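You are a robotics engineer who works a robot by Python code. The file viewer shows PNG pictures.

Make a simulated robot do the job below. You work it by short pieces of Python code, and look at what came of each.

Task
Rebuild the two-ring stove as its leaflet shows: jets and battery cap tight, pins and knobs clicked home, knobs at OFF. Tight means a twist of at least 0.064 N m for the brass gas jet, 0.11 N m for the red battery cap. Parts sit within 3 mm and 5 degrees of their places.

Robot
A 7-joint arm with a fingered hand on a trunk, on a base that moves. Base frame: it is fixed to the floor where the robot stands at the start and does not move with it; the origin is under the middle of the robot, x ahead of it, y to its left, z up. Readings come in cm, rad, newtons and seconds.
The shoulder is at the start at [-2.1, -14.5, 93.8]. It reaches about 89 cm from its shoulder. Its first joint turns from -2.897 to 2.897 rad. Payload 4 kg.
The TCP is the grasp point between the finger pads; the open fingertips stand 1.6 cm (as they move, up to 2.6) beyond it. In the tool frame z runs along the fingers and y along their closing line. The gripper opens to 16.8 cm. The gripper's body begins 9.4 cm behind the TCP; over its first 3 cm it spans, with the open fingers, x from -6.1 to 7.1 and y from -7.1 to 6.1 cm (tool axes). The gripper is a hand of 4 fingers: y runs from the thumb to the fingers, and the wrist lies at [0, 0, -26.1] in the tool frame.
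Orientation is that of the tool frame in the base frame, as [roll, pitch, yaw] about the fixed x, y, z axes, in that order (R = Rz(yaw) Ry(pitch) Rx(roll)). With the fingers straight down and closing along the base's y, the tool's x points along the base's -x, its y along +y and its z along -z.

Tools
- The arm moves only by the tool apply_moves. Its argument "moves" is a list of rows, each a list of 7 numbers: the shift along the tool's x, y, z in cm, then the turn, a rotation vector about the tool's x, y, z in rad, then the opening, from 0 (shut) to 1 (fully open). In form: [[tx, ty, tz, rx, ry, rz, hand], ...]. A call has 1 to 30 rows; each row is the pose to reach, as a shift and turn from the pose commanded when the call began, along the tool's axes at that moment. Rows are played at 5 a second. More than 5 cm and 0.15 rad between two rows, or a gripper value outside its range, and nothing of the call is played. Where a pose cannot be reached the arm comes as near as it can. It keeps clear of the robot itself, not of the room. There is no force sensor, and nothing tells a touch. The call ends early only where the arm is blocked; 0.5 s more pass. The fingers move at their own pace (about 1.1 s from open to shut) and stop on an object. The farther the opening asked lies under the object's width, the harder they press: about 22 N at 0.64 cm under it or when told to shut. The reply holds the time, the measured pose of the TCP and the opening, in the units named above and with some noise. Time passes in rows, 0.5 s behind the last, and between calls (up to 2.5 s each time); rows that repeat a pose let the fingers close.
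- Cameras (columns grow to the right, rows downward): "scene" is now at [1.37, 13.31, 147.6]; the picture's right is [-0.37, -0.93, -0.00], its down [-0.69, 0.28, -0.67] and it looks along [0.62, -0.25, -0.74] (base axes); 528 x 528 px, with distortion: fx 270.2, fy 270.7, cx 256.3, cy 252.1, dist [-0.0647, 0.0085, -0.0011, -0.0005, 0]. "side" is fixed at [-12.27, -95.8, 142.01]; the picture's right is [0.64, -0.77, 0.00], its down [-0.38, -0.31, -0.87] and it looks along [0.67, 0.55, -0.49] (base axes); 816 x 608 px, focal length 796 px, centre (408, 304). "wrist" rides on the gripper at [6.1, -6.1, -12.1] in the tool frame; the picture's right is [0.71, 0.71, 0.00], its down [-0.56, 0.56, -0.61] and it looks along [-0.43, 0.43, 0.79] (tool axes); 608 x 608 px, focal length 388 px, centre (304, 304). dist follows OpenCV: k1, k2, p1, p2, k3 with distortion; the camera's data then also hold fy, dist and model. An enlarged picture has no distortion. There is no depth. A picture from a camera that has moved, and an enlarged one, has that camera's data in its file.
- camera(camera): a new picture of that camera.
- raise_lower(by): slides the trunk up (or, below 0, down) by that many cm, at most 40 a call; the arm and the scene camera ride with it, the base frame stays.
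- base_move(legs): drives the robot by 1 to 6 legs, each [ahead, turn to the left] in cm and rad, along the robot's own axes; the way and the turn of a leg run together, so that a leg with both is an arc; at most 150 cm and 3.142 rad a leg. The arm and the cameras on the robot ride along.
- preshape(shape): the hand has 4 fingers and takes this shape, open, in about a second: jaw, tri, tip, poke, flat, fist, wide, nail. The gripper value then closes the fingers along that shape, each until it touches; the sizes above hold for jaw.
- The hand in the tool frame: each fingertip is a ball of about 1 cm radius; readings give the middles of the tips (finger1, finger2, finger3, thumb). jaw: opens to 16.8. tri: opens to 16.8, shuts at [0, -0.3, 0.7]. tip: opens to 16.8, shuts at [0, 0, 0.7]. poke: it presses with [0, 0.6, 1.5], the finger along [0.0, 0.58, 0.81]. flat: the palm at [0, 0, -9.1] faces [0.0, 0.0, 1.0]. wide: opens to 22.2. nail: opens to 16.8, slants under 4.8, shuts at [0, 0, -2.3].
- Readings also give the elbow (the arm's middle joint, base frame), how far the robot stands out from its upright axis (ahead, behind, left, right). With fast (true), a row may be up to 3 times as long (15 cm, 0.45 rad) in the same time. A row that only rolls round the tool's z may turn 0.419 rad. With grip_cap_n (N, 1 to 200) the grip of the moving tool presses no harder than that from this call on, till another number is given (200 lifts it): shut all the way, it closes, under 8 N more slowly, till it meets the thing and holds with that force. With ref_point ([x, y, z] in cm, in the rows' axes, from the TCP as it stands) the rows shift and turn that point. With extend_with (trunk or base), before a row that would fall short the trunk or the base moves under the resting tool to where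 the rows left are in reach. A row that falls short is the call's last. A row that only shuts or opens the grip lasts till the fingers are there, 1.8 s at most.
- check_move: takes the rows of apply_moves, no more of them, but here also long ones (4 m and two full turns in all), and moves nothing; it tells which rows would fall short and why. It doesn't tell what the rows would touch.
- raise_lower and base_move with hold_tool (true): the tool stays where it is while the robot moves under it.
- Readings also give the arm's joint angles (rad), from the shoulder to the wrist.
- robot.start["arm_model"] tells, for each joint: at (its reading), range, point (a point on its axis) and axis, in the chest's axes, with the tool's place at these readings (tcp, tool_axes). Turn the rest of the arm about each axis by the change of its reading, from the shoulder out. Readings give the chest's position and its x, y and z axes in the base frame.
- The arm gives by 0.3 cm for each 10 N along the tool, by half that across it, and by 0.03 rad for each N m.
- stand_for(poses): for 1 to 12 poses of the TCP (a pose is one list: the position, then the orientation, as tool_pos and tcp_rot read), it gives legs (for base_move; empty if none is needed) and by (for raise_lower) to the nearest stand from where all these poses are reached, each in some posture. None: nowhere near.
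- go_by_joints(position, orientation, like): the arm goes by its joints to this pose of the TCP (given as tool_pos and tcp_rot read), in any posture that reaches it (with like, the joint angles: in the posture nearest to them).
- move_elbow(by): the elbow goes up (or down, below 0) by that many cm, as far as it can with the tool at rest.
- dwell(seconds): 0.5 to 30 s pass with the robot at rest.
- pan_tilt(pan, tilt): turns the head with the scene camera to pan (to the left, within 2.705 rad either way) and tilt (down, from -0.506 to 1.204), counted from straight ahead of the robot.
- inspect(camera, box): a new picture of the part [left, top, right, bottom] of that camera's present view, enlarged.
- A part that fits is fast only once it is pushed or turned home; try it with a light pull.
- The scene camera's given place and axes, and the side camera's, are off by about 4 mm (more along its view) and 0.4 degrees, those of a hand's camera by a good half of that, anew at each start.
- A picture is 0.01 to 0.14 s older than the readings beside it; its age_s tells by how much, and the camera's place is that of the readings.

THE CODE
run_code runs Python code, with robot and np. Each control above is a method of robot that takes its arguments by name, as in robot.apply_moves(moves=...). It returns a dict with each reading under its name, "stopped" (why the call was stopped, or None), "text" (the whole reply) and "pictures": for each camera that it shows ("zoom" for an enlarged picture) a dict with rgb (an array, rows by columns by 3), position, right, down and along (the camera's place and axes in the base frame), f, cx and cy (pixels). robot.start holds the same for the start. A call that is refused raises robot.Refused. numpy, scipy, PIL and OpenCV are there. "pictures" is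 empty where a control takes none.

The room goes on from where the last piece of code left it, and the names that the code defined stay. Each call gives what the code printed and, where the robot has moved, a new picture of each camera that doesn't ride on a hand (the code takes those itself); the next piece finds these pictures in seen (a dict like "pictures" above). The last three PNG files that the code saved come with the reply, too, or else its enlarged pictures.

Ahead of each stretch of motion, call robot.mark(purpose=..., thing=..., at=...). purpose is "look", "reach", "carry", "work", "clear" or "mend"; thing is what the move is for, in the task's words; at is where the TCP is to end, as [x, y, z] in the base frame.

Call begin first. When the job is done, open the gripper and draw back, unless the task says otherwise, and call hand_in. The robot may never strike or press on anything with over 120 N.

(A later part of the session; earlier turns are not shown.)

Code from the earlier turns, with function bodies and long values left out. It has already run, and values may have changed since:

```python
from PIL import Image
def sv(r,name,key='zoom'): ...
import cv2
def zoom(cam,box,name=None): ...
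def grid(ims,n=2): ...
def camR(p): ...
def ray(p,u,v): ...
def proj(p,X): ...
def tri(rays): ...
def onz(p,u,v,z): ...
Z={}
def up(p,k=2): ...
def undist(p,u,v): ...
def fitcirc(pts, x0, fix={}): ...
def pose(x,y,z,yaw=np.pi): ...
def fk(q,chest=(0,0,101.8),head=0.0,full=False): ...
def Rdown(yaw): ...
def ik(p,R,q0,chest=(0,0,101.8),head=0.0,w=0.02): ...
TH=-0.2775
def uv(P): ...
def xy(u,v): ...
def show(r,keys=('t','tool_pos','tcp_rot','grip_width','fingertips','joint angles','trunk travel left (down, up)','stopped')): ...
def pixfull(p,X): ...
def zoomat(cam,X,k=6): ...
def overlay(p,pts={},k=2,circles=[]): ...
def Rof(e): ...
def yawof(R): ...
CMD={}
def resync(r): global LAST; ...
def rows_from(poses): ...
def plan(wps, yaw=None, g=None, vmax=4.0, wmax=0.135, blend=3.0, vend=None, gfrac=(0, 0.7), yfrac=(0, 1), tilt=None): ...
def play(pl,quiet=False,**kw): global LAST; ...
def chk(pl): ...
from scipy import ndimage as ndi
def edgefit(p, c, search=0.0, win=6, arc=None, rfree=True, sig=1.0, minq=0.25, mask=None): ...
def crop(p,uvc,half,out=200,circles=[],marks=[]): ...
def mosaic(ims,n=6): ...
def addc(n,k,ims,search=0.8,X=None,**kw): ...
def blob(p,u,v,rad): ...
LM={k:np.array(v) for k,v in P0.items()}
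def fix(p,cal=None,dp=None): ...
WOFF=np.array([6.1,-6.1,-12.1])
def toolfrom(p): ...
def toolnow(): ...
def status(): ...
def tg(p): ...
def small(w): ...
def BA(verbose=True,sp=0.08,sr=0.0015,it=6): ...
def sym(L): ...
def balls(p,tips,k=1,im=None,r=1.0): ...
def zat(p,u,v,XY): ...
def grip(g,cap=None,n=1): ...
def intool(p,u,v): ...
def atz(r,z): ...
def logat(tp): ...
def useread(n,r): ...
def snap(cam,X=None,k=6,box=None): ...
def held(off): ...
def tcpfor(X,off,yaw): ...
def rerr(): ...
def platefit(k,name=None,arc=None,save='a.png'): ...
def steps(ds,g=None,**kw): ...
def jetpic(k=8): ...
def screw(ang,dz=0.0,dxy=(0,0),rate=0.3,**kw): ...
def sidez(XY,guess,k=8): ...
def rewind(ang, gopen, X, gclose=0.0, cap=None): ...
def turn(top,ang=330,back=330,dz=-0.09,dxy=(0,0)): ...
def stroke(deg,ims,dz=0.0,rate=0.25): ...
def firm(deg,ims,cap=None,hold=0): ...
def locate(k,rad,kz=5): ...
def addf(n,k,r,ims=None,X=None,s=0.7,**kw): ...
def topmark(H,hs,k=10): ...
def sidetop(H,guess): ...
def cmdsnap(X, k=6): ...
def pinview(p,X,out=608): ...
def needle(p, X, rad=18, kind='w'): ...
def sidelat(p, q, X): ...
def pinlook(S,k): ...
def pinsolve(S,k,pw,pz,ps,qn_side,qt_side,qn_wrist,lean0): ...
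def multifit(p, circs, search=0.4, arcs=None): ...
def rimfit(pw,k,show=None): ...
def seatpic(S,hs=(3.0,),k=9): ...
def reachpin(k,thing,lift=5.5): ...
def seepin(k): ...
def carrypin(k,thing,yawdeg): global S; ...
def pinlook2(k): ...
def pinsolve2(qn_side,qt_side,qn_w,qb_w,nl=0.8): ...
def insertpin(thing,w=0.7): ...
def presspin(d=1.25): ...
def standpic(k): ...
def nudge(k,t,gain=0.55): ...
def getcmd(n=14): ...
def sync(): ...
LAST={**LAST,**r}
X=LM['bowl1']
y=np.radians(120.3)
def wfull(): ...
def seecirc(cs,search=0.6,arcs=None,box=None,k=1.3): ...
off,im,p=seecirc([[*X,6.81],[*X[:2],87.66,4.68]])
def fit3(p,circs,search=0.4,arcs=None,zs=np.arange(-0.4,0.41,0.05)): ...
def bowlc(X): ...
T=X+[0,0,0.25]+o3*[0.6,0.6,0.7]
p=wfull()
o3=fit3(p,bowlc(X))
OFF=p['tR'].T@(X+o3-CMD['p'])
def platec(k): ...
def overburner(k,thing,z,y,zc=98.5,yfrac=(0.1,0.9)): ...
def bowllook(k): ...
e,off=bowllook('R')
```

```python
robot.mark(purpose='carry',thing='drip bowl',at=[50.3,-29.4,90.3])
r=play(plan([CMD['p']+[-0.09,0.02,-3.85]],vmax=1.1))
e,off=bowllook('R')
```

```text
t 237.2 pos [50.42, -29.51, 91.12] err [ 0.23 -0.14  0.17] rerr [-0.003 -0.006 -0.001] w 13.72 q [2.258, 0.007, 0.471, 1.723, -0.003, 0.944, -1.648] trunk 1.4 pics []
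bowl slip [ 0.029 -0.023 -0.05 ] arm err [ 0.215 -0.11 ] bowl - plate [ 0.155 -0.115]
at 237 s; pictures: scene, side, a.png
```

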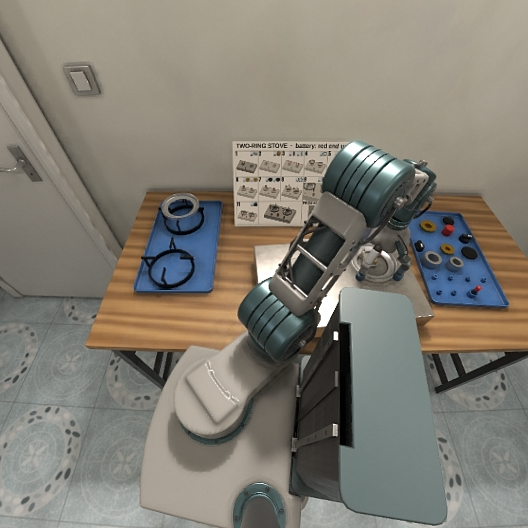

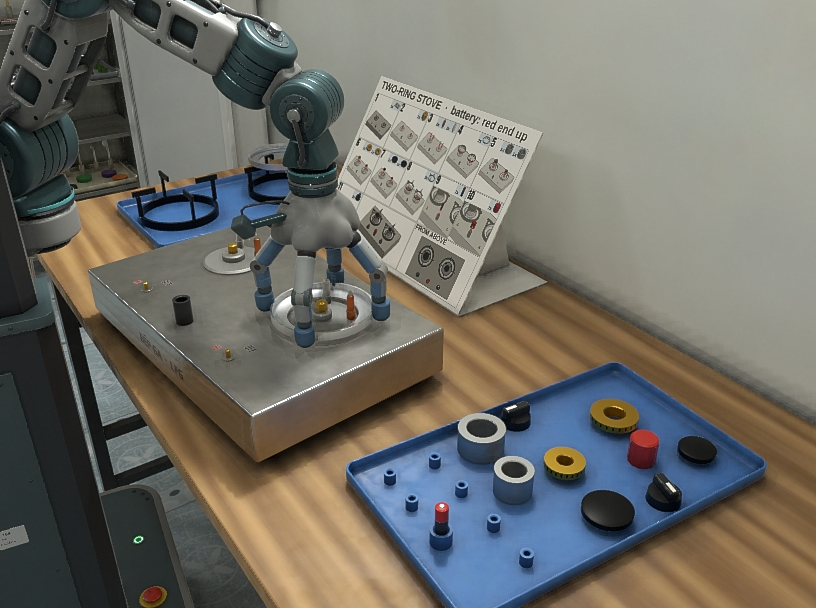

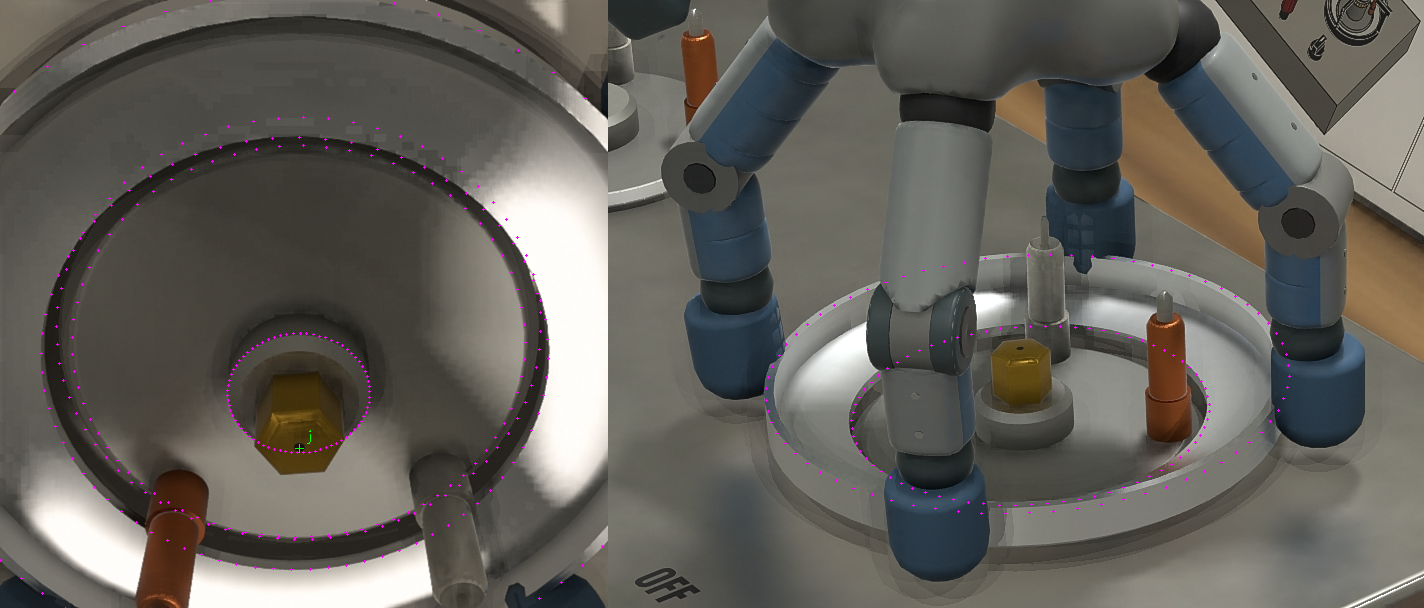

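```python
d=-e*0.85
r=steps([[d[0],d[1],-0.2],[d[0],d[1],-0.5],[d[0],d[1],-0.8]])
e,off=bowllook('R')
robot.mark(purpose='clear',thing='drip bowl',at=[50.3,-29.4,98])
r=grip(0.92)
p=wfull(); Xb=np.r_[LM['Rp'][:2],88.64+1.41]; print('bowl',fit3(p,bowlc(Xb)),'plate',fit3(p,platec('R')))
ps=snap('side',LM['Rh'],5); print('side',multifit(ps,bowlc(Xb),0.4)); Image.fromarray(overlay(fix(ps),{},1,bowlc(Xb))).save('a.png')
```

```text
t 238.3 pos [50.21, -29.4, 90.26] err [ 0.15 -0.12  0.11] rerr [-0.    -0.005 -0.001] w 13.73 q [2.26, 0.01, 0.478, 1.738, -0.007, 0.922, -1.651] trunk 1.4 pics []
bowl slip [ 0.029 -0.008 -0.05 ] arm err [ 0.205 -0.07 ] bowl - plate [0.013 0.039]
t 239.4 pos [50.21, -29.42, 90.22] err [ 0.15 -0.14  0.07] rerr [-0.003 -0.006 -0.001] w 15.59 q [2.258, 0.01, 0.478, 1.738, -0.003, 0.92, -1.651] trunk 1.4 pics []
tips [[8.59, -0.04, 0.72], [-0.05, 8.67, 0.7], [-8.61, 0.02, 0.64], [0.07, -8.68, 0.72]]
bowl [-0.194  0.125 -0.2  ] plate [-0.237  0.087  0.1  ]
side [-0.09   0.015]
at 239 s; pictures: scene, side, a.png
```

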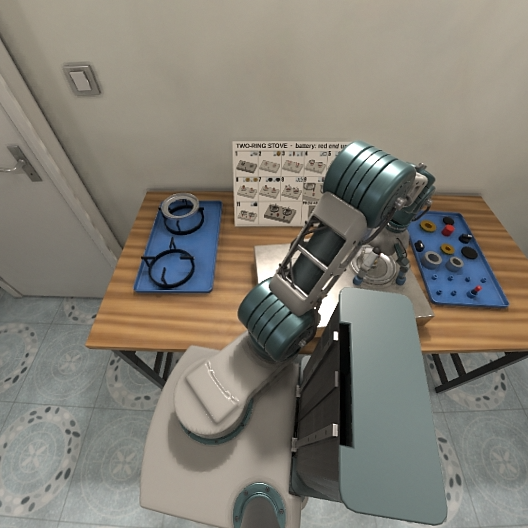

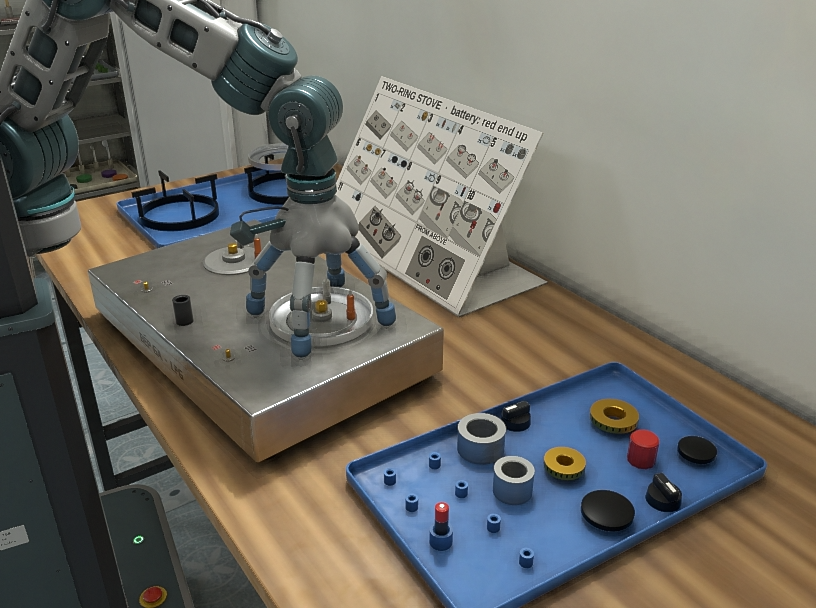

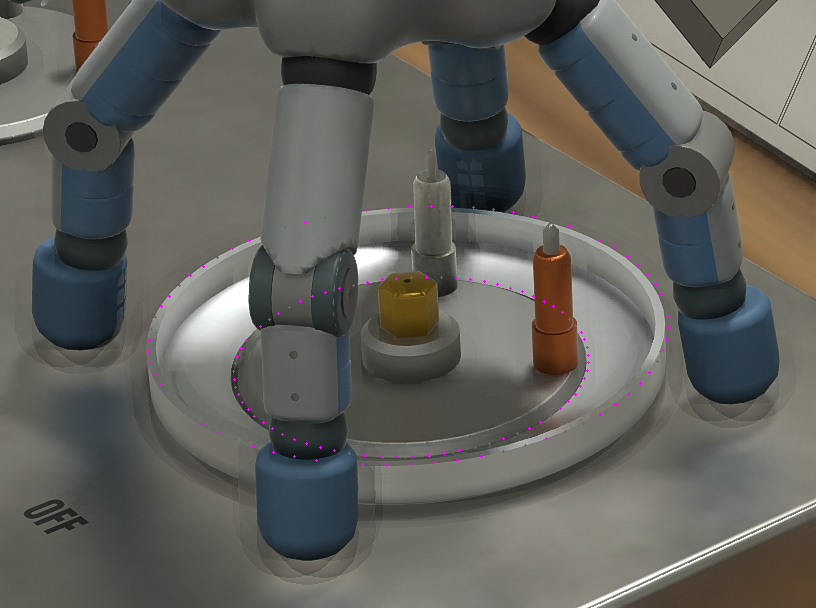

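```python
X=LM['bowl2']; y=np.radians(120.4)
robot.mark(purpose='reach',thing='drip bowl',at=[92.5,24.3,89.0])
r=play(plan([CMD['p']+[0,0,8.3],[72,12,98],[X[0],X[1],96.5],[X[0],X[1],90.8]],yaw=y,g=0.95,blend=5))
p=wfull(); o3=fit3(p,bowlc(X),0.6); print(o3)
T=X+[0,0,0.25]+o3*[0.8,0.8,0.8]
r=play(plan([T],g=0.88,vmax=1.0,gfrac=(0.3,1)))
p=wfull(); o3=fit3(p,bowlc(X)); t=CMD['R'].T@(X+o3-CMD['p']); print('bowl in tool',t)
if np.linalg.norm(t[:2])<0.25 and 0.1<t[2]<0.4:
    r=grip(0.7,8); p=wfull(); o3=fit3(p,bowlc(X)); OFF=p['tR'].T@(X+o3-CMD['p']); print('bowl in tool',OFF)
Image.fromarray(overlay(fix(p),{},1,bowlc(X+o3))).save('a.png')
```

```text
t 244.4 pos [92.36, 24.24, 91.14] err [-0.13 -0.02  0.34] rerr [-0.003 -0.006 -0.002] w 16.03 q [1.185, -0.103, 0.857, 1.063, 0.01, 1.216, -0.478] trunk 1.4 pics []
[ 0.101  0.199 -0.3  ]
t 245.5 pos [92.63, 24.39, 88.83] err [ 0.06 -0.03  0.09] rerr [-0.003 -0.006 -0.002] w 15.23 q [1.18, -0.099, 0.895, 1.072, 0.009, 1.169, -0.473] trunk 1.4 pics []
bowl in tool [-0.053 -0.157  0.16 ]
t 246.5 pos [92.63, 24.39, 88.84] err [ 0.06 -0.03  0.1 ] rerr [-0.003 -0.006 -0.002] w 13.38 q [1.18, -0.099, 0.895, 1.072, 0.009, 1.169, -0.473] trunk 1.4 pics []
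tips [[7.43, -0.02, 0.69], [0.0, 7.45, 0.66], [-7.53, 0.0, 0.75], [-0.06, -7.6, 0.66]]
bowl in tool [-0.066 -0.056  0.16 ]
at 247 s; pictures: scene, side, a.png
```

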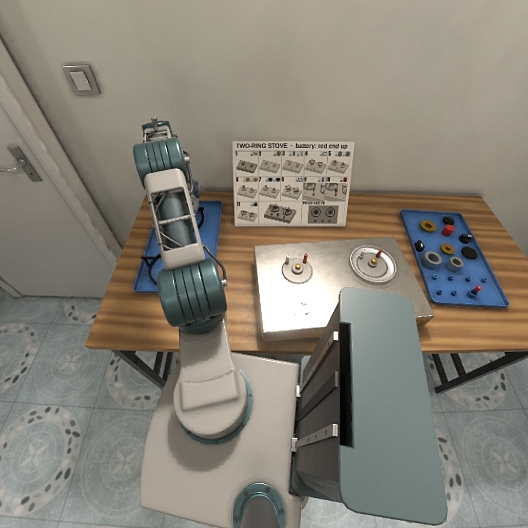

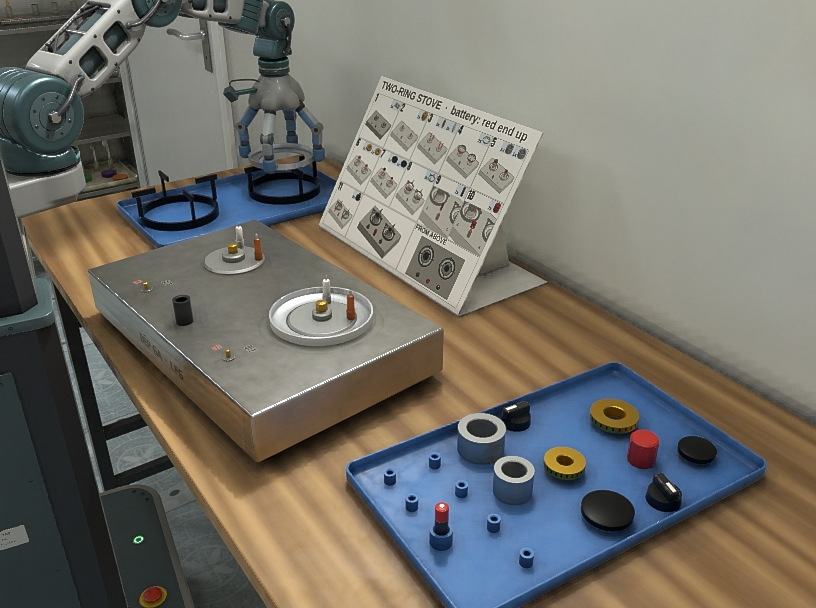

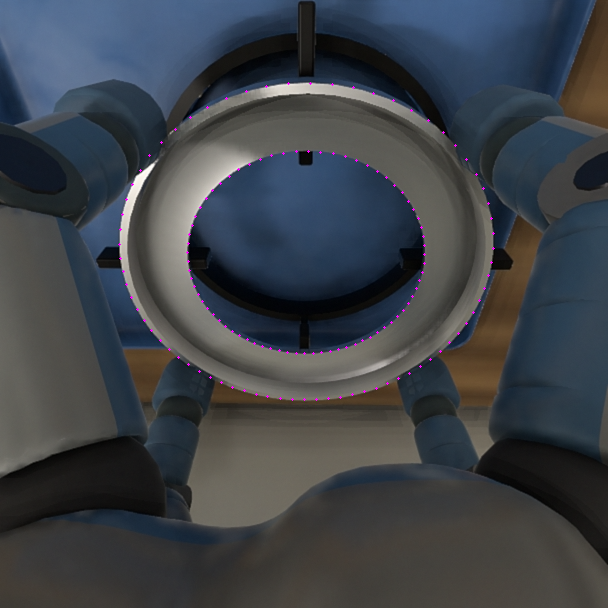

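```python
C=LM['Lh']; T=tcpfor([C[0]+0.08,C[1],0],OFF*[1,1,0],y); T[2]=94.6
robot.mark(purpose='carry',thing='drip bowl',at=[54.3,-6.9,90.3])
r=play(plan([CMD['p']+[0,0,6],[72,15,98],[T[0],T[1],98.5],T],yaw=y,blend=4))
e,off=bowllook('L')
```

```text
t 250.3 pos [54.37, -6.91, 94.58] err [ 0.05 -0.13 -0.02] rerr [-0.    -0.005 -0.002] w 13.38 q [2.012, -0.14, -0.152, 2.395, -0.003, 0.895, -1.255] trunk 1.4 pics []
bowl slip [ 0.04 -0.04 -0.  ] arm err [ 0.045 -0.135] bowl - plate [ 0.165 -0.17 ]
at 250 s; pictures: scene, side, a.png
```

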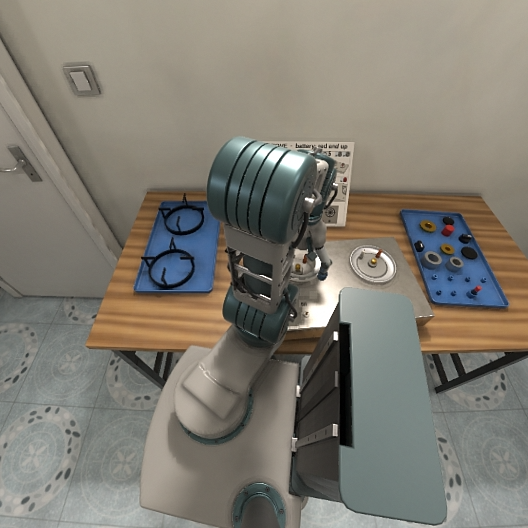

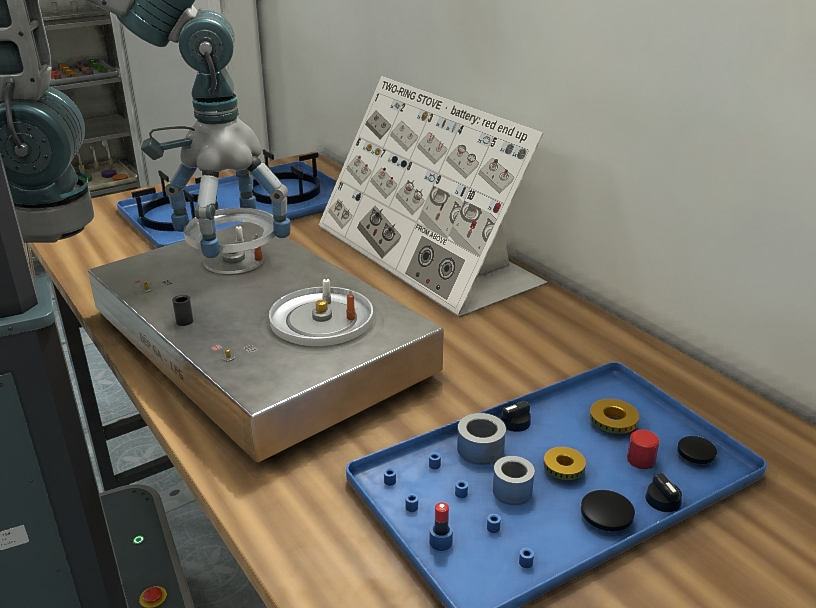

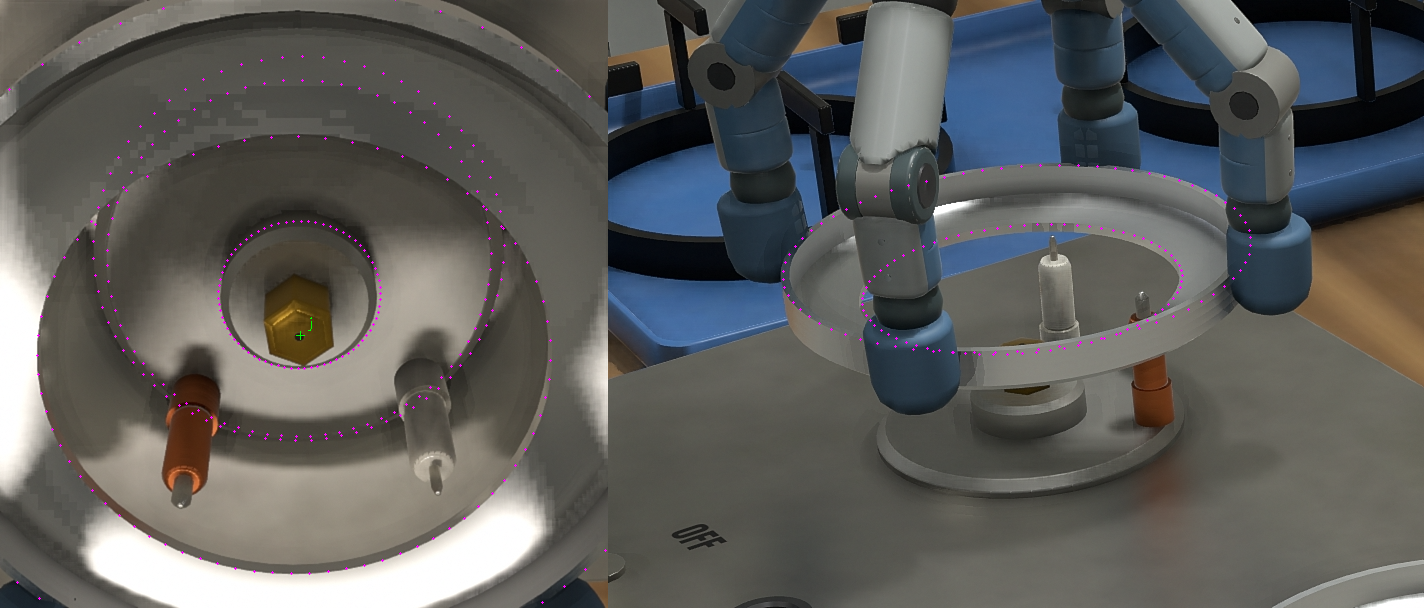

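```python
d=-e+[0.08,0]
r=play(plan([CMD['p']+[d[0],d[1],-1.0],CMD['p']+[d[0],d[1],-3.6]],vmax=1.1,blend=0.5))
e,off=bowllook('L')
if np.linalg.norm(e)<0.3:
    d=-e*0.85; r=steps([[d[0],d[1],-0.2],[d[0],d[1],-0.5],[d[0],d[1],-0.8]]); e,off=bowllook('L')
    if rerr()[2]<0.3:
        robot.mark(purpose='clear',thing='drip bowl',at=[54.2,-6.9,99])
        r=grip(0.92); Xb=np.r_[LM['Lp'][:2],88.64+1.41]
        ps=snap('side',LM['Lh'],5); print('side',multifit(ps,bowlc(Xb),0.4)); Image.fromarray(overlay(fix(ps),{},1,bowlc(Xb))).save('a.png')
```

```text
t 251.9 pos [54.25, -6.54, 91.13] err [0.02 0.07 0.13] rerr [-0.003 -0.006 -0.002] w 13.38 q [2.005, -0.134, -0.066, 2.457, 0.0, 0.744, -1.257] trunk 1.4 pics []
bowl slip [ 0.025 -0.04  -0.   ] arm err [-0.   -0.12] bowl - plate [0.02  0.015]
t 252.8 pos [54.26, -6.81, 90.23] err [ 0.04 -0.18  0.03] rerr [-0.001 -0.005 -0.002] w 13.5 q [2.007, -0.133, -0.038, 2.464, -0.002, 0.712, -1.26] trunk 1.4 pics []
bowl slip [-0.005 -0.025 -0.   ] arm err [ 0.02  -0.245] bowl - plate [-0.007 -0.108]
t 253.9 pos [54.26, -6.82, 90.24] err [ 0.04 -0.19  0.04] rerr [-0.003 -0.006 -0.002] w 15.28 q [2.007, -0.133, -0.038, 2.464, 0.0, 0.71, -1.26] trunk 1.4 pics []
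tips [[8.76, 0.02, 0.68], [-0.04, 8.55, 0.79], [-8.74, -0.05, 0.71], [-0.01, -8.66, 0.6]]
side [ 0.015 -0.08 ]
at 254 s; pictures: scene, side, a.png
```

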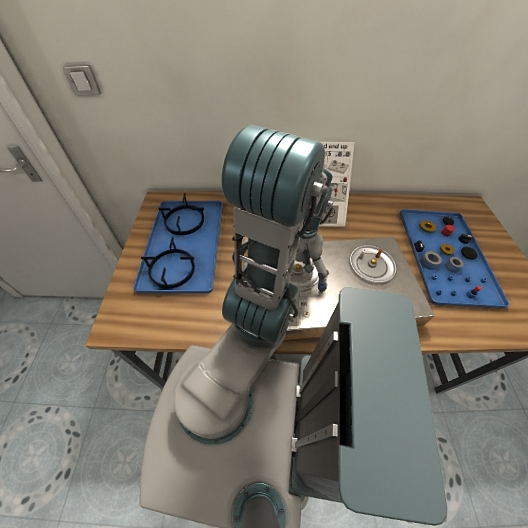

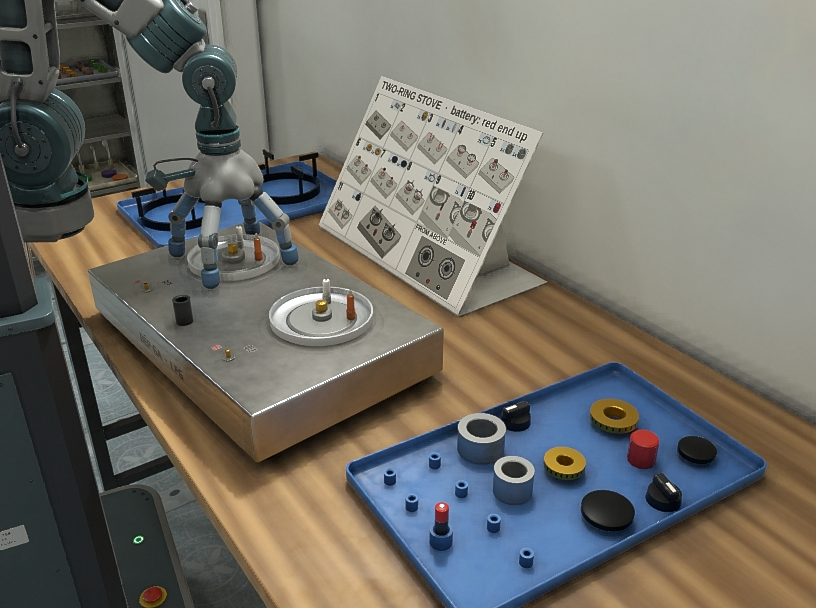

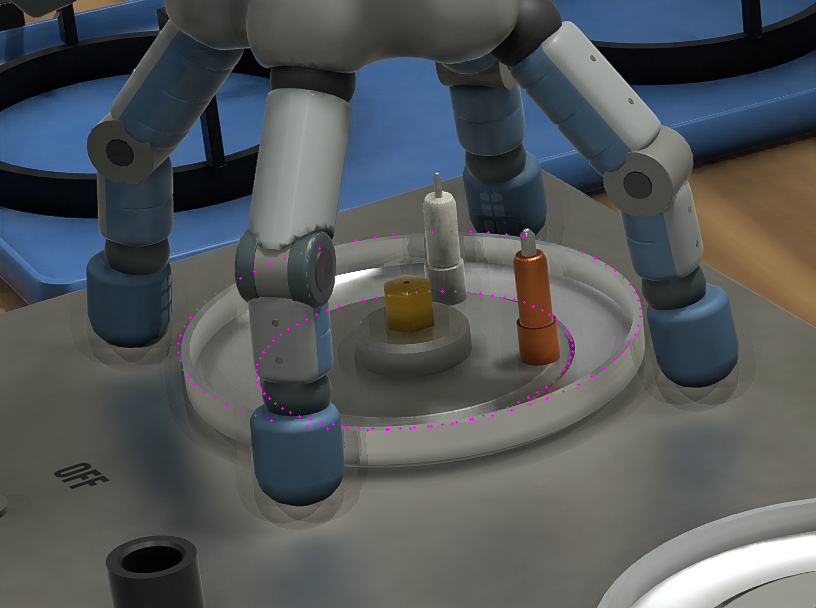

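```python
SC=robot.camera(camera='scene')['pictures']['scene']; SD=robot.camera(camera='side')['pictures']['side']
ch=np.array(LAST['chest position'])*[1,1,0]; Cx=np.array(LAST['chest axes']).T
def torob(X): return Cx.T@(X-ch)
SCf=fix({**SC,'cam':'scene'}); SDf=fix({**SD,'cam':'side'})
for q in [(341,289),(413,294),(446,518),(339,505)]:
    print(q,[torob(onz(SCf,*undist(SC,*q),z))[:2].round(1) for z in (120,125,130,135)])
p=zoom('side',[0,150,260,608]); Z['colside']=p; p['cam']='side'
im=(255*(p['rgb']/255.)**0.6).astype(np.uint8); pf=fix(p)
for yy,col in((-10,(0,255,0)),(-12,(255,255,0)),(-14,(255,0,0))):
    for xx in (-11.3,-21):
        q=proj(pf,np.array([Cx@[xx,yy,z]+ch for z in np.arange(20,120,2.5)]))
        for a in q: cv2.circle(im,(int(a[0]),int(a[1])),1,col,-1)
Image.fromarray(cv2.resize(im[:,100:600],None,fx=1.7,fy=1.7)).save('a.png')
```

```text
(341, 289) [array([-13. , -13.9]), array([-11.7, -10.6]), array([-10.4,  -7.4]), array([-9.1, -4.1])]
(413, 294) [array([-23.6, -14.7]), array([-20.8, -11.4]), array([-18.,  -8.]), array([-15.1,  -4.6])]
(446, 518) [array([-23. ,  10.5]), array([-20.2,  10.2]), array([-17.5,   9.9]), array([-14.8,   9.6])]
(339, 505) [array([-12.7,  10.8]), array([-11.4,  10.5]), array([-10.2,  10.1]), array([-9. ,  9.8])]
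at 254 s; pictures: a.png
```

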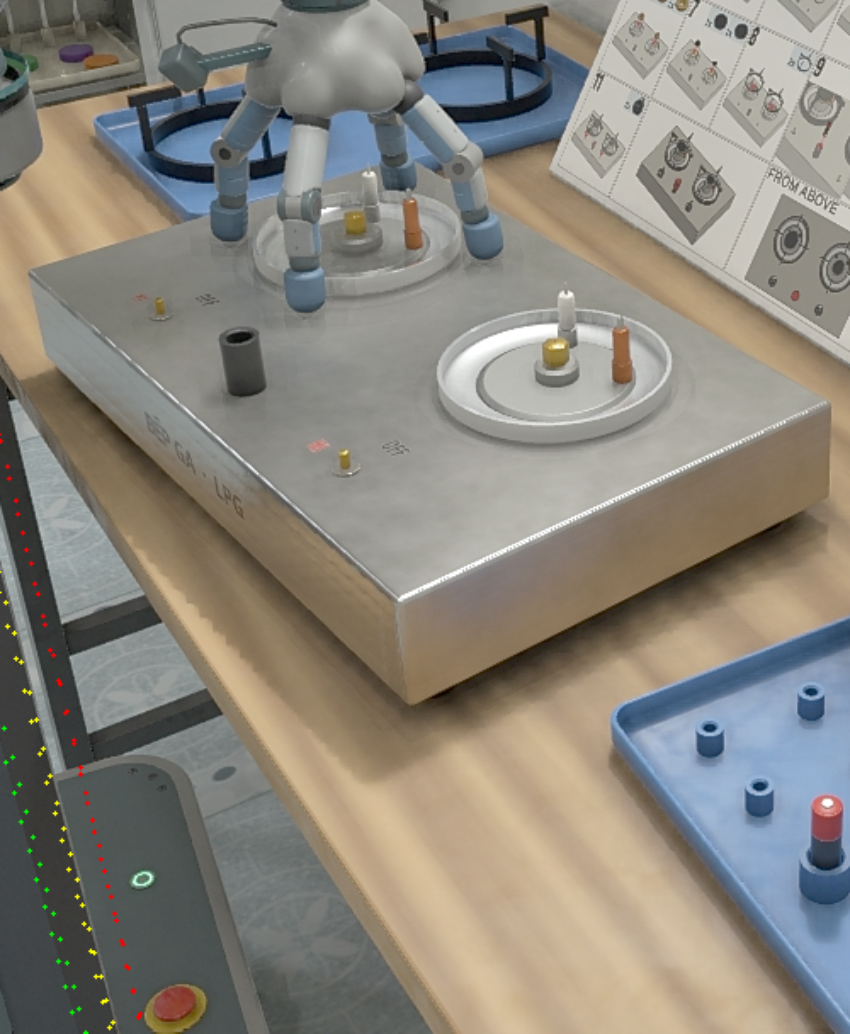

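```python
robot.mark(purpose='clear',thing='drip bowl',at=[55.5,-5.5,100])
r=play(plan([CMD['p']+[0,0,6],CMD['p']+[3.5,2.5,10]],g=0.41,blend=3,gfrac=(0.45,1)))
robot.mark(purpose='reach',thing='large burner base',at=[42,-57,100])
r=robot.base_move(legs=[[-20,0.15],[-43.5,0]]); print(r['text']); LAST=r; print(uv(r['chest position']),np.degrees(r['robot x, y, heading'][2]-TH),uv(r['tool_pos']))
```

```text
t 255.4 pos [57.96, -3.97, 100.51] err [0.24 0.16 0.31] rerr [-0.003 -0.006 -0.002] w 8.75 q [1.922, -0.169, -0.227, 2.239, 0.003, 1.124, -1.14] trunk 1.4 pics []
t: 259.6
tool_pos: [41.25, -59.18, 100.45]
tcp_rot: [3.141, 0.005, 2.24]
grip_width: 6.94
shape: jaw
fingertips: [[4.43, 0.0, 0.58], [0.02, 4.45, 0.63], [-4.41, 0.02, 0.6], [-0.04, -4.37, 0.55]]
joint angles: [1.923, -0.168, -0.227, 2.239, 0.0, 1.124, -1.141]
elbow: [16.65, -46.83, 135.5]
trunk travel left (down, up): [-57.6, 1.4]
robot x, y, heading: [3.54, -43.98, 1.286]
stands out: [25.9, 26.3, 26.7, 48.0]
chest position: [3.81, -43.68, 109.15]
chest axes: [[0.2825, 0.9593, -0.0002], [-0.9593, 0.2825, 0.0001], [0.0001, 0.0001, 1.0]]
head pan, tilt: [-1.398, 0.901]
[ 15.63  -40.965] 89.58195126870422 [ 55.884 -45.615]
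at 260 s; pictures: scene, side
```

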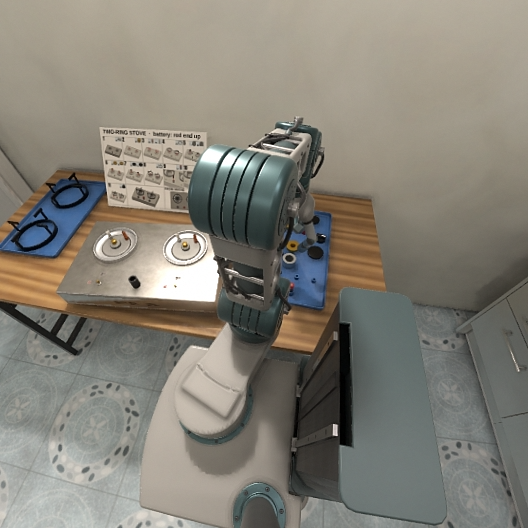

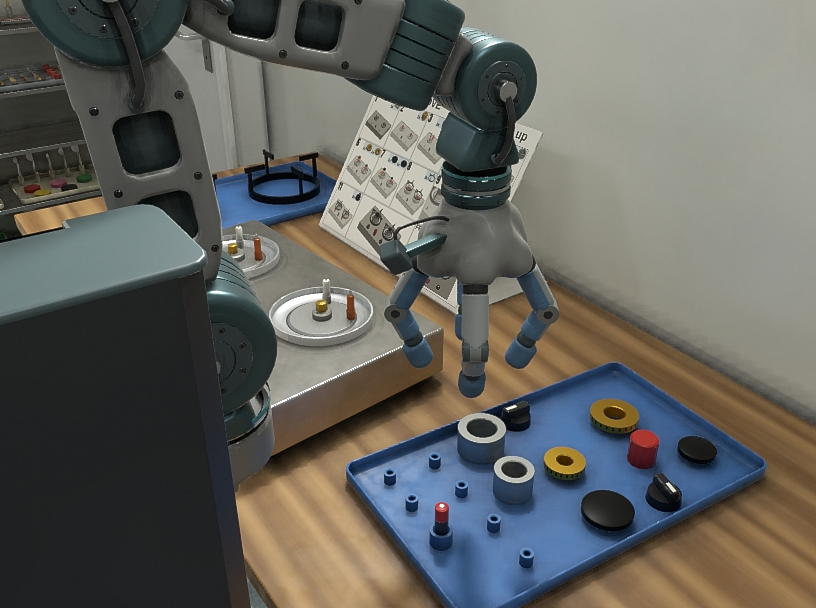

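```python
sync()
for k,zs in (('capS',(82.3,88)),('ringB',(82.4,90)),('Lh',(92,99))):
    for z in zs: print(k,z,robot.check_move(moves=rows_from([(np.r_[LM[k][:2],z],Rdown(np.radians(130)),0.4)]))['text'].split('\n')[:2])
ims=[]
for k,r0 in (('ringB',2.92),('ringS',2.32),('capB',2.8),('capS',2.2)):
    p=snap('side',LM[k]-[0,0,0.5],12); Z['sd_'+k]=p; pf=fix(p); X=LM[k]; dn=(pf['position']-X)[:2]; dn/=np.linalg.norm(dn); im=(255*(p['rgb']/255.)**0.55).astype(np.uint8)
    for dz in np.arange(0,1.7,0.2):
        q=proj(pf,[*(X[:2]+dn*r0),X[2]-dz]); cv2.drawMarker(im,(int(q[0]),int(q[1])),(0,255,0),cv2.MARKER_CROSS,5,1); cv2.putText(im,'%.1f'%dz,(int(q[0])+6,int(q[1])+4),0,0.35,(0,255,0),1)
    for s in (-1,1):
        q=proj(pf,X-[0,0,0.15]+s*r0*np.array([dn[1],-dn[0],0])); cv2.drawMarker(im,(int(q[0]),int(q[1])),(255,0,255),cv2.MARKER_CROSS,7,1)
    ims.append(im)
Image.fromarray(grid(ims)).save('a.png')
```

```text
cmd [ 41.285 -59.327 100.387] vs mine [ 57.717  -4.126 100.2  ] drot [-0.006 -0.002  0.134] fit 0.08138672122839807
capS 82.3 ['every row is in reach', 'fingertips at the last pose, as now bent (base frame): [[62.7, -72.1, 81.7], [68.9, -72.6, 81.6], [68.4, -78.8, 81.7], [62.2, -78.3, 81.7]]']
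capS 88 ['every row is in reach', 'fingertips at the last pose, as now bent (base frame): [[62.7, -72.1, 87.4], [68.9, -72.7, 87.3], [68.4, -78.9, 87.4], [62.2, -78.4, 87.4]]']
ringB 82.4 ['every row is in reach', 'fingertips at the last pose, as now bent (base frame): [[62.2, -61.7, 81.9], [68.4, -62.2, 81.8], [67.9, -68.4, 81.9], [61.7, -67.9, 81.8]]']
ringB 90 ['every row is in reach', 'fingertips at the last pose, as now bent (base frame): [[62.2, -61.7, 89.5], [68.4, -62.2, 89.4], [67.9, -68.4, 89.5], [61.7, -67.9, 89.4]]']
Lh 92 ['every row is in reach', 'fingertips at the last pose, as now bent (base frame): [[51.1, -3.4, 91.7], [57.3, -3.9, 91.6], [56.8, -10.1, 91.6], [50.6, -9.6, 91.6]]']
Lh 99 ['every row is in reach', 'fingertips at the last pose, as now bent (base frame): [[51.1, -3.4, 98.7], [57.3, -3.9, 98.6], [56.8, -10.1, 98.6], [50.6, -9.6, 98.6]]']
at 260 s; pictures: scene, side, a.png
```

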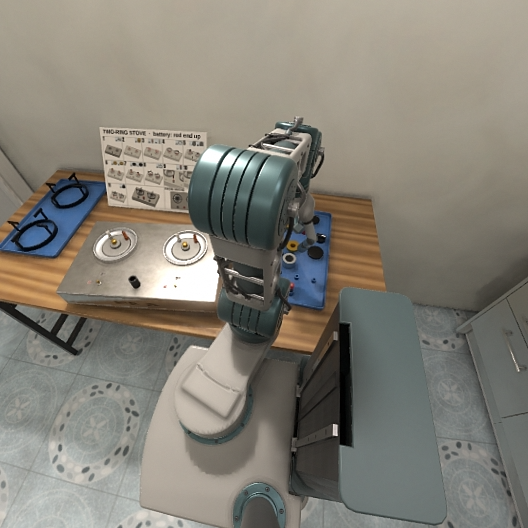

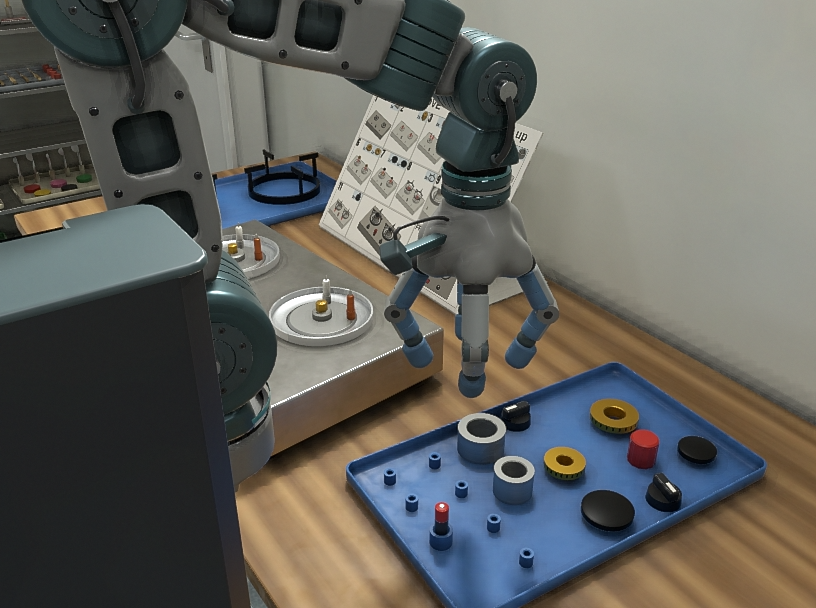

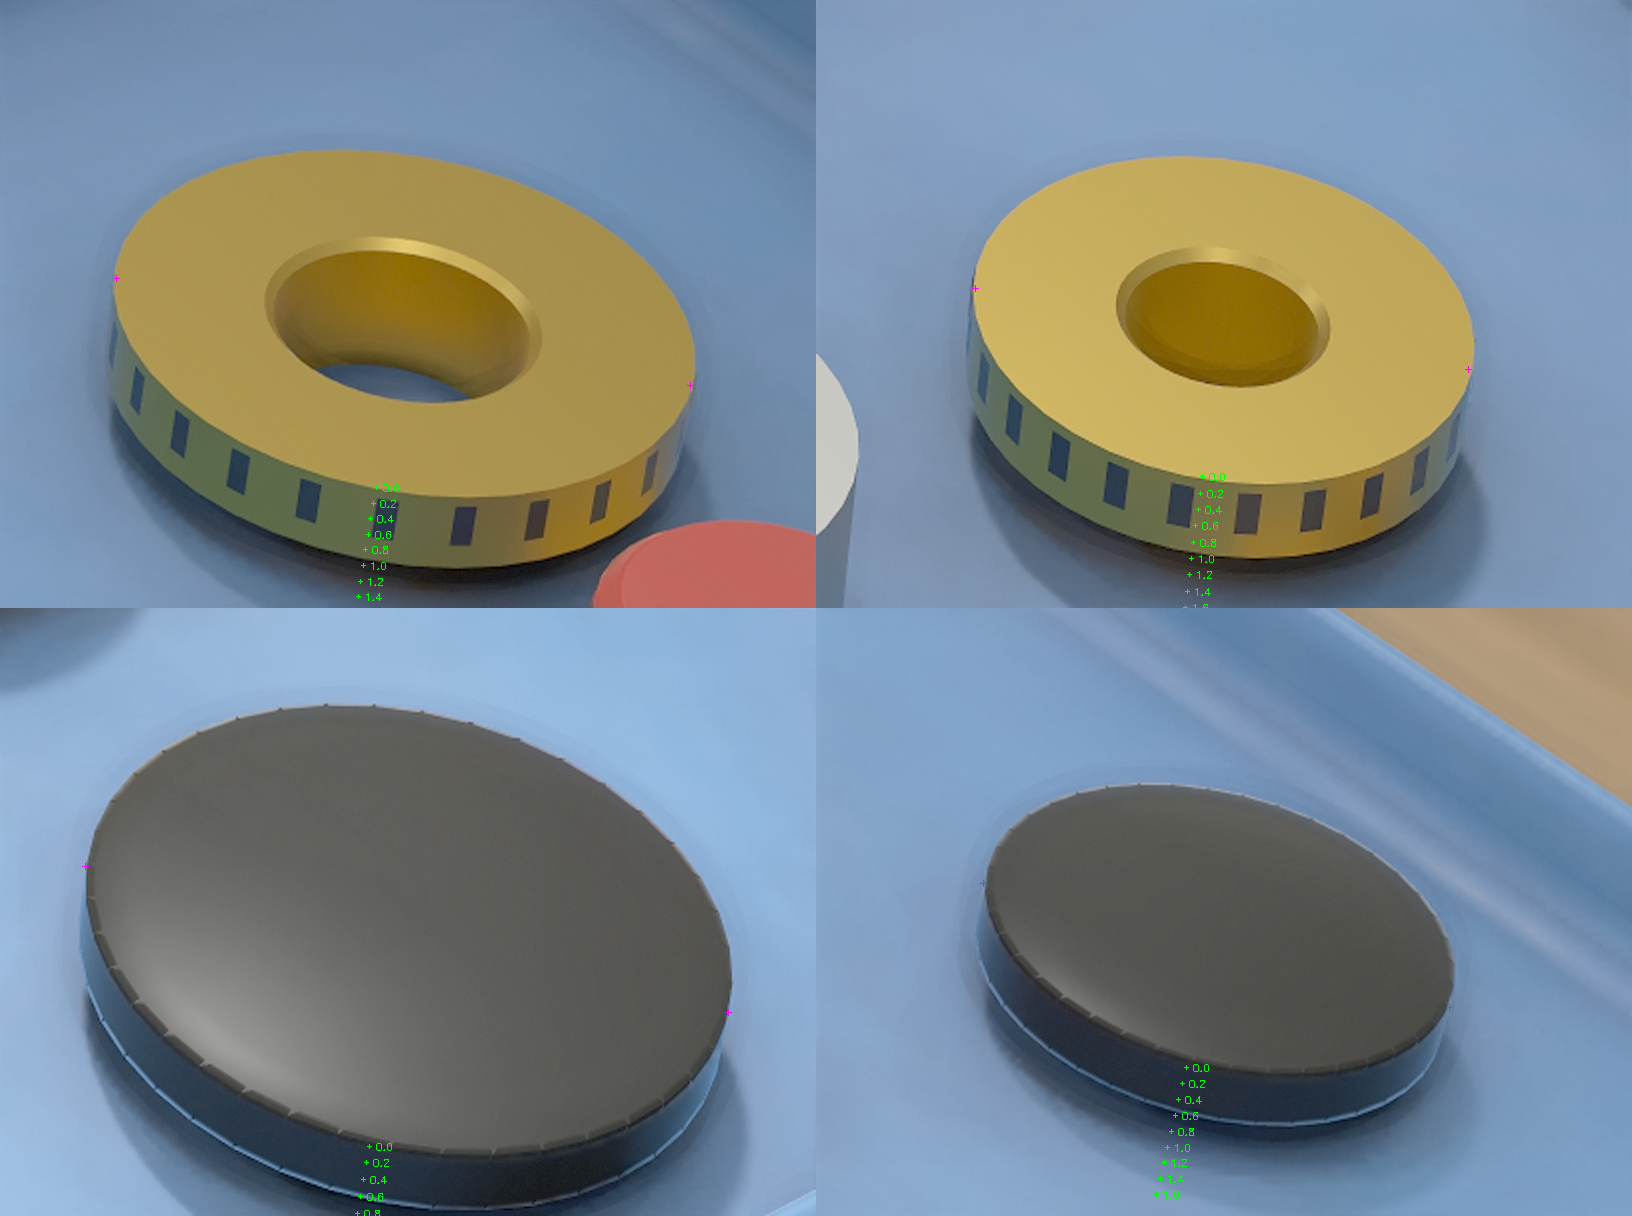

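```python
def topc(k,X): 
    ro,ri={'baseB':(2.78,1.9),'baseS':(2.18,1.45),'ringB':(2.92,1.4),'ringS':(2.325,1.0),'capB':(2.8,None),'capS':(2.2,None),'red':(1.45,None)}[k]
    return [[*X,ro]]+([[*X,ri]] if ri else [])
def wz(box=(174,150,434,410)):
    p=snap('wrist',box=list(box)); p['tp']=CMD['p'].copy(); p['position']=p['tp']+p['tR']@WOFF; return p
def seepart(k,X,search=0.5):
    p=wz(); o3=fit3(p,topc(k,X),search); t=p['tR'].T@(X+o3-CMD['p']); print(k,'in tool',t,'off',o3); return t,overlay(fix(p),{},1,topc(k,X+o3))
print('inner radii',[edgefit(fix(Z[n]),[*LM[k],r0],win=5)[0][3] for n,k,r0 in(('sa0','baseB',1.9),('sa2','baseS',1.45),('sd_ringB','ringB',1.38),('sd_ringS','ringS',0.99))])
X=LM['baseB']; y=np.radians(122)
robot.mark(purpose='reach',thing='large burner base',at=[50.4,-55.4,83.6])
r=play(plan([[X[0],X[1],94],[X[0],X[1],83.5]],yaw=y,g=0.41,blend=5,yfrac=(0,0.6)))
t,im=seepart('baseB',X)
r=grip(0.2,10); OFF,im2=seepart('baseB',X)
Image.fromarray(np.hstack([im,im2])).save('a.png')
```

```text
inner radii [np.float64(1.8512718665829546), np.float64(1.4514285971600052), np.float64(1.405410091982976), np.float64(1.0062172114549337)]
t 261.6 pos [50.6, -55.18, 83.72] err [0.21 0.22 0.22] rerr [ 0.006 -0.005  0.009] w 6.98 q [1.735, -0.117, 0.393, 2.187, -0.01, 0.559, -0.894] trunk 1.4 pics []
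baseB in tool [-0.01  -0.286 -0.169] off [-0.237 -0.163 -0.1  ]
t 262.5 pos [50.59, -55.27, 83.53] err [0.2  0.13 0.03] rerr [ 0.005 -0.004  0.009] w 5.19 q [1.735, -0.117, 0.394, 2.189, -0.009, 0.557, -0.894] trunk 1.4 pics []
tips [[3.41, -0.09, 0.59], [-0.04, 3.5, 0.63], [-3.41, 0.02, 0.59], [-0.01, -3.41, 0.61]]
baseB in tool [-0.     0.031 -0.266] off [ 0.025  0.015 -0.   ]
at 263 s; pictures: scene, side, a.png
```

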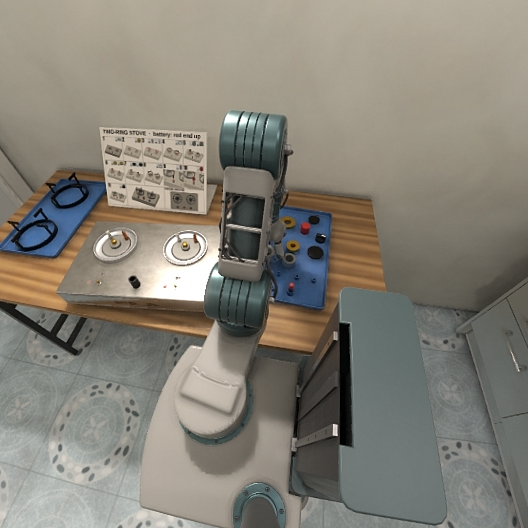

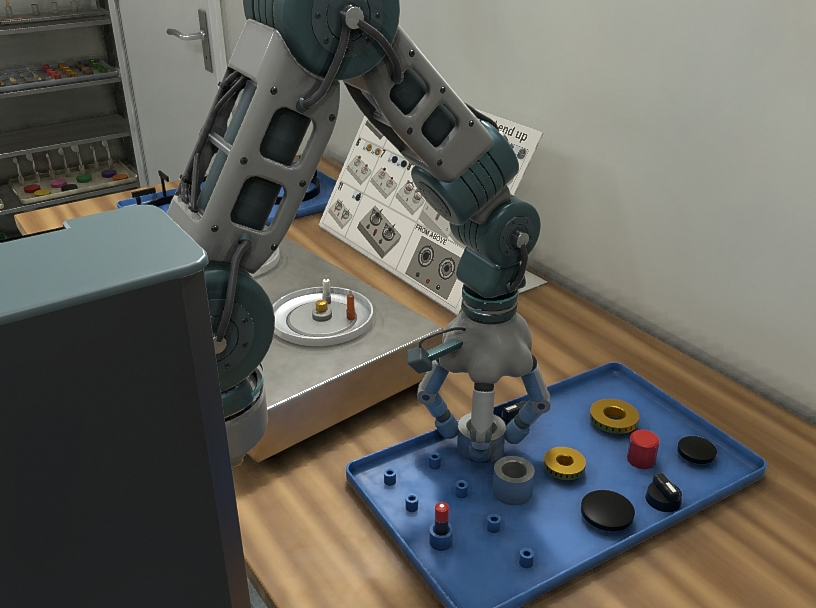

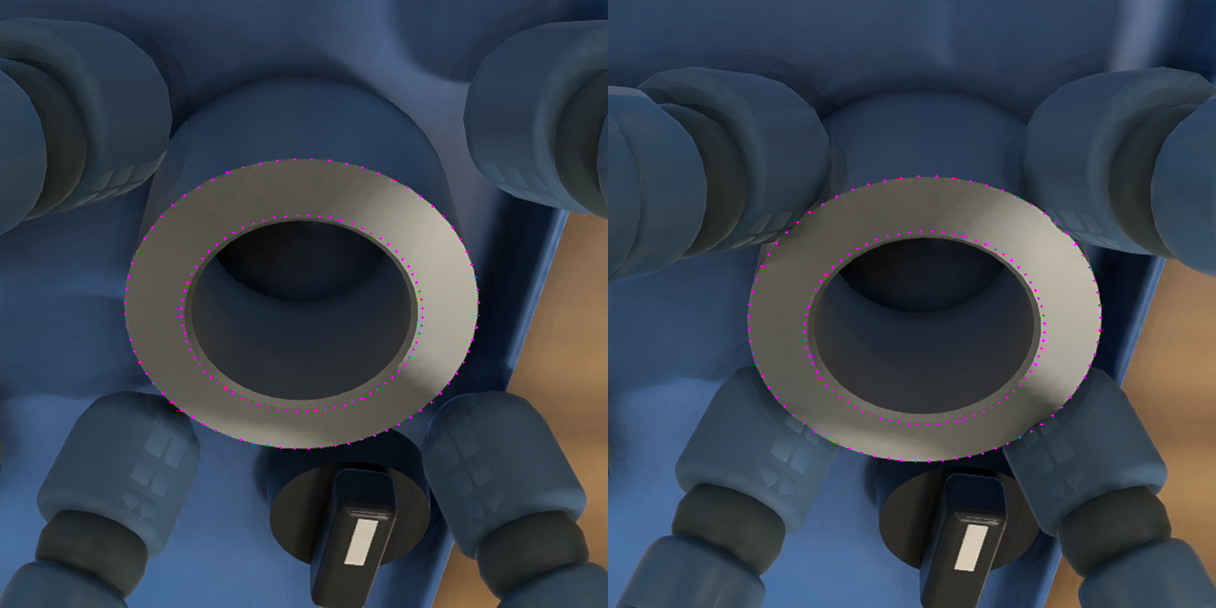

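```python
def seatlook(k,part,side=True):
    p=wz((120,80,490,450)); Xb=CMD['p']+p['tR']@OFF; pz=wz(); o3=fit3(pz,topc(part,Xb),0.25,zs=np.arange(-0.2,0.21,0.05)); Xb=Xb+o3
    az=CMD['yaw']+np.pi/4; a=(az-0.9,az+0.9); cs=platec(k)+[[*BOWL[k],6.81]]
    oo=fit3(p,cs,0.45,arcs=[a,a,(az-0.6,az+0.6)],zs=[0]); off=oo[:2]; e=Xb[:2]-LM[k+'p'][:2]-off
    print('slip',o3,'arm err',-off,'read err',rerr(),'part - seat',e)
    ps=snap('side',LM[k+'h']+[0,0,2],6)
    Image.fromarray(np.hstack([overlay(fix(p),{'j':LM[k+'h']+np.r_[off,1.34]},1,topc(part,Xb)+[[c[0]+off[0],c[1]+off[1],c[2],c[3]] for c in cs]),overlay(fix(ps),{},1,topc(part,Xb-np.r_[off,0]))[:,108:708]])).save('a.png'); return e,off
BOWL={'R':np.r_[LM['Rp'][:2]+[0.0,0.03],90.03],'L':np.r_[LM['Lp'][:2]+[0,-0.08],90.03]}
_t=topc
def topc(k,X):
    c=_t(k,X)
    if k=='baseB': c[1][3]=1.85
    return c
r=overburner('L','large burner base',93.55,np.radians(170.3),zc=99)
e,off=seatlook('L','baseB')
```

```text
t 266.9 pos [53.83, -6.72, 93.76] err [-0.39  0.18  0.21] rerr [0.004 0.001 0.005] w 5.23 q [0.99, -0.386, 0.468, 1.621, -0.007, 1.049, -0.721] trunk 1.4 pics []
slip [ 0.035  0.005 -0.   ] arm err [-0.33  0.17] read err [-0.389  0.179  0.21 ] part - seat [-0.295  0.179]
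at 267 s; pictures: scene, side, a.png
```

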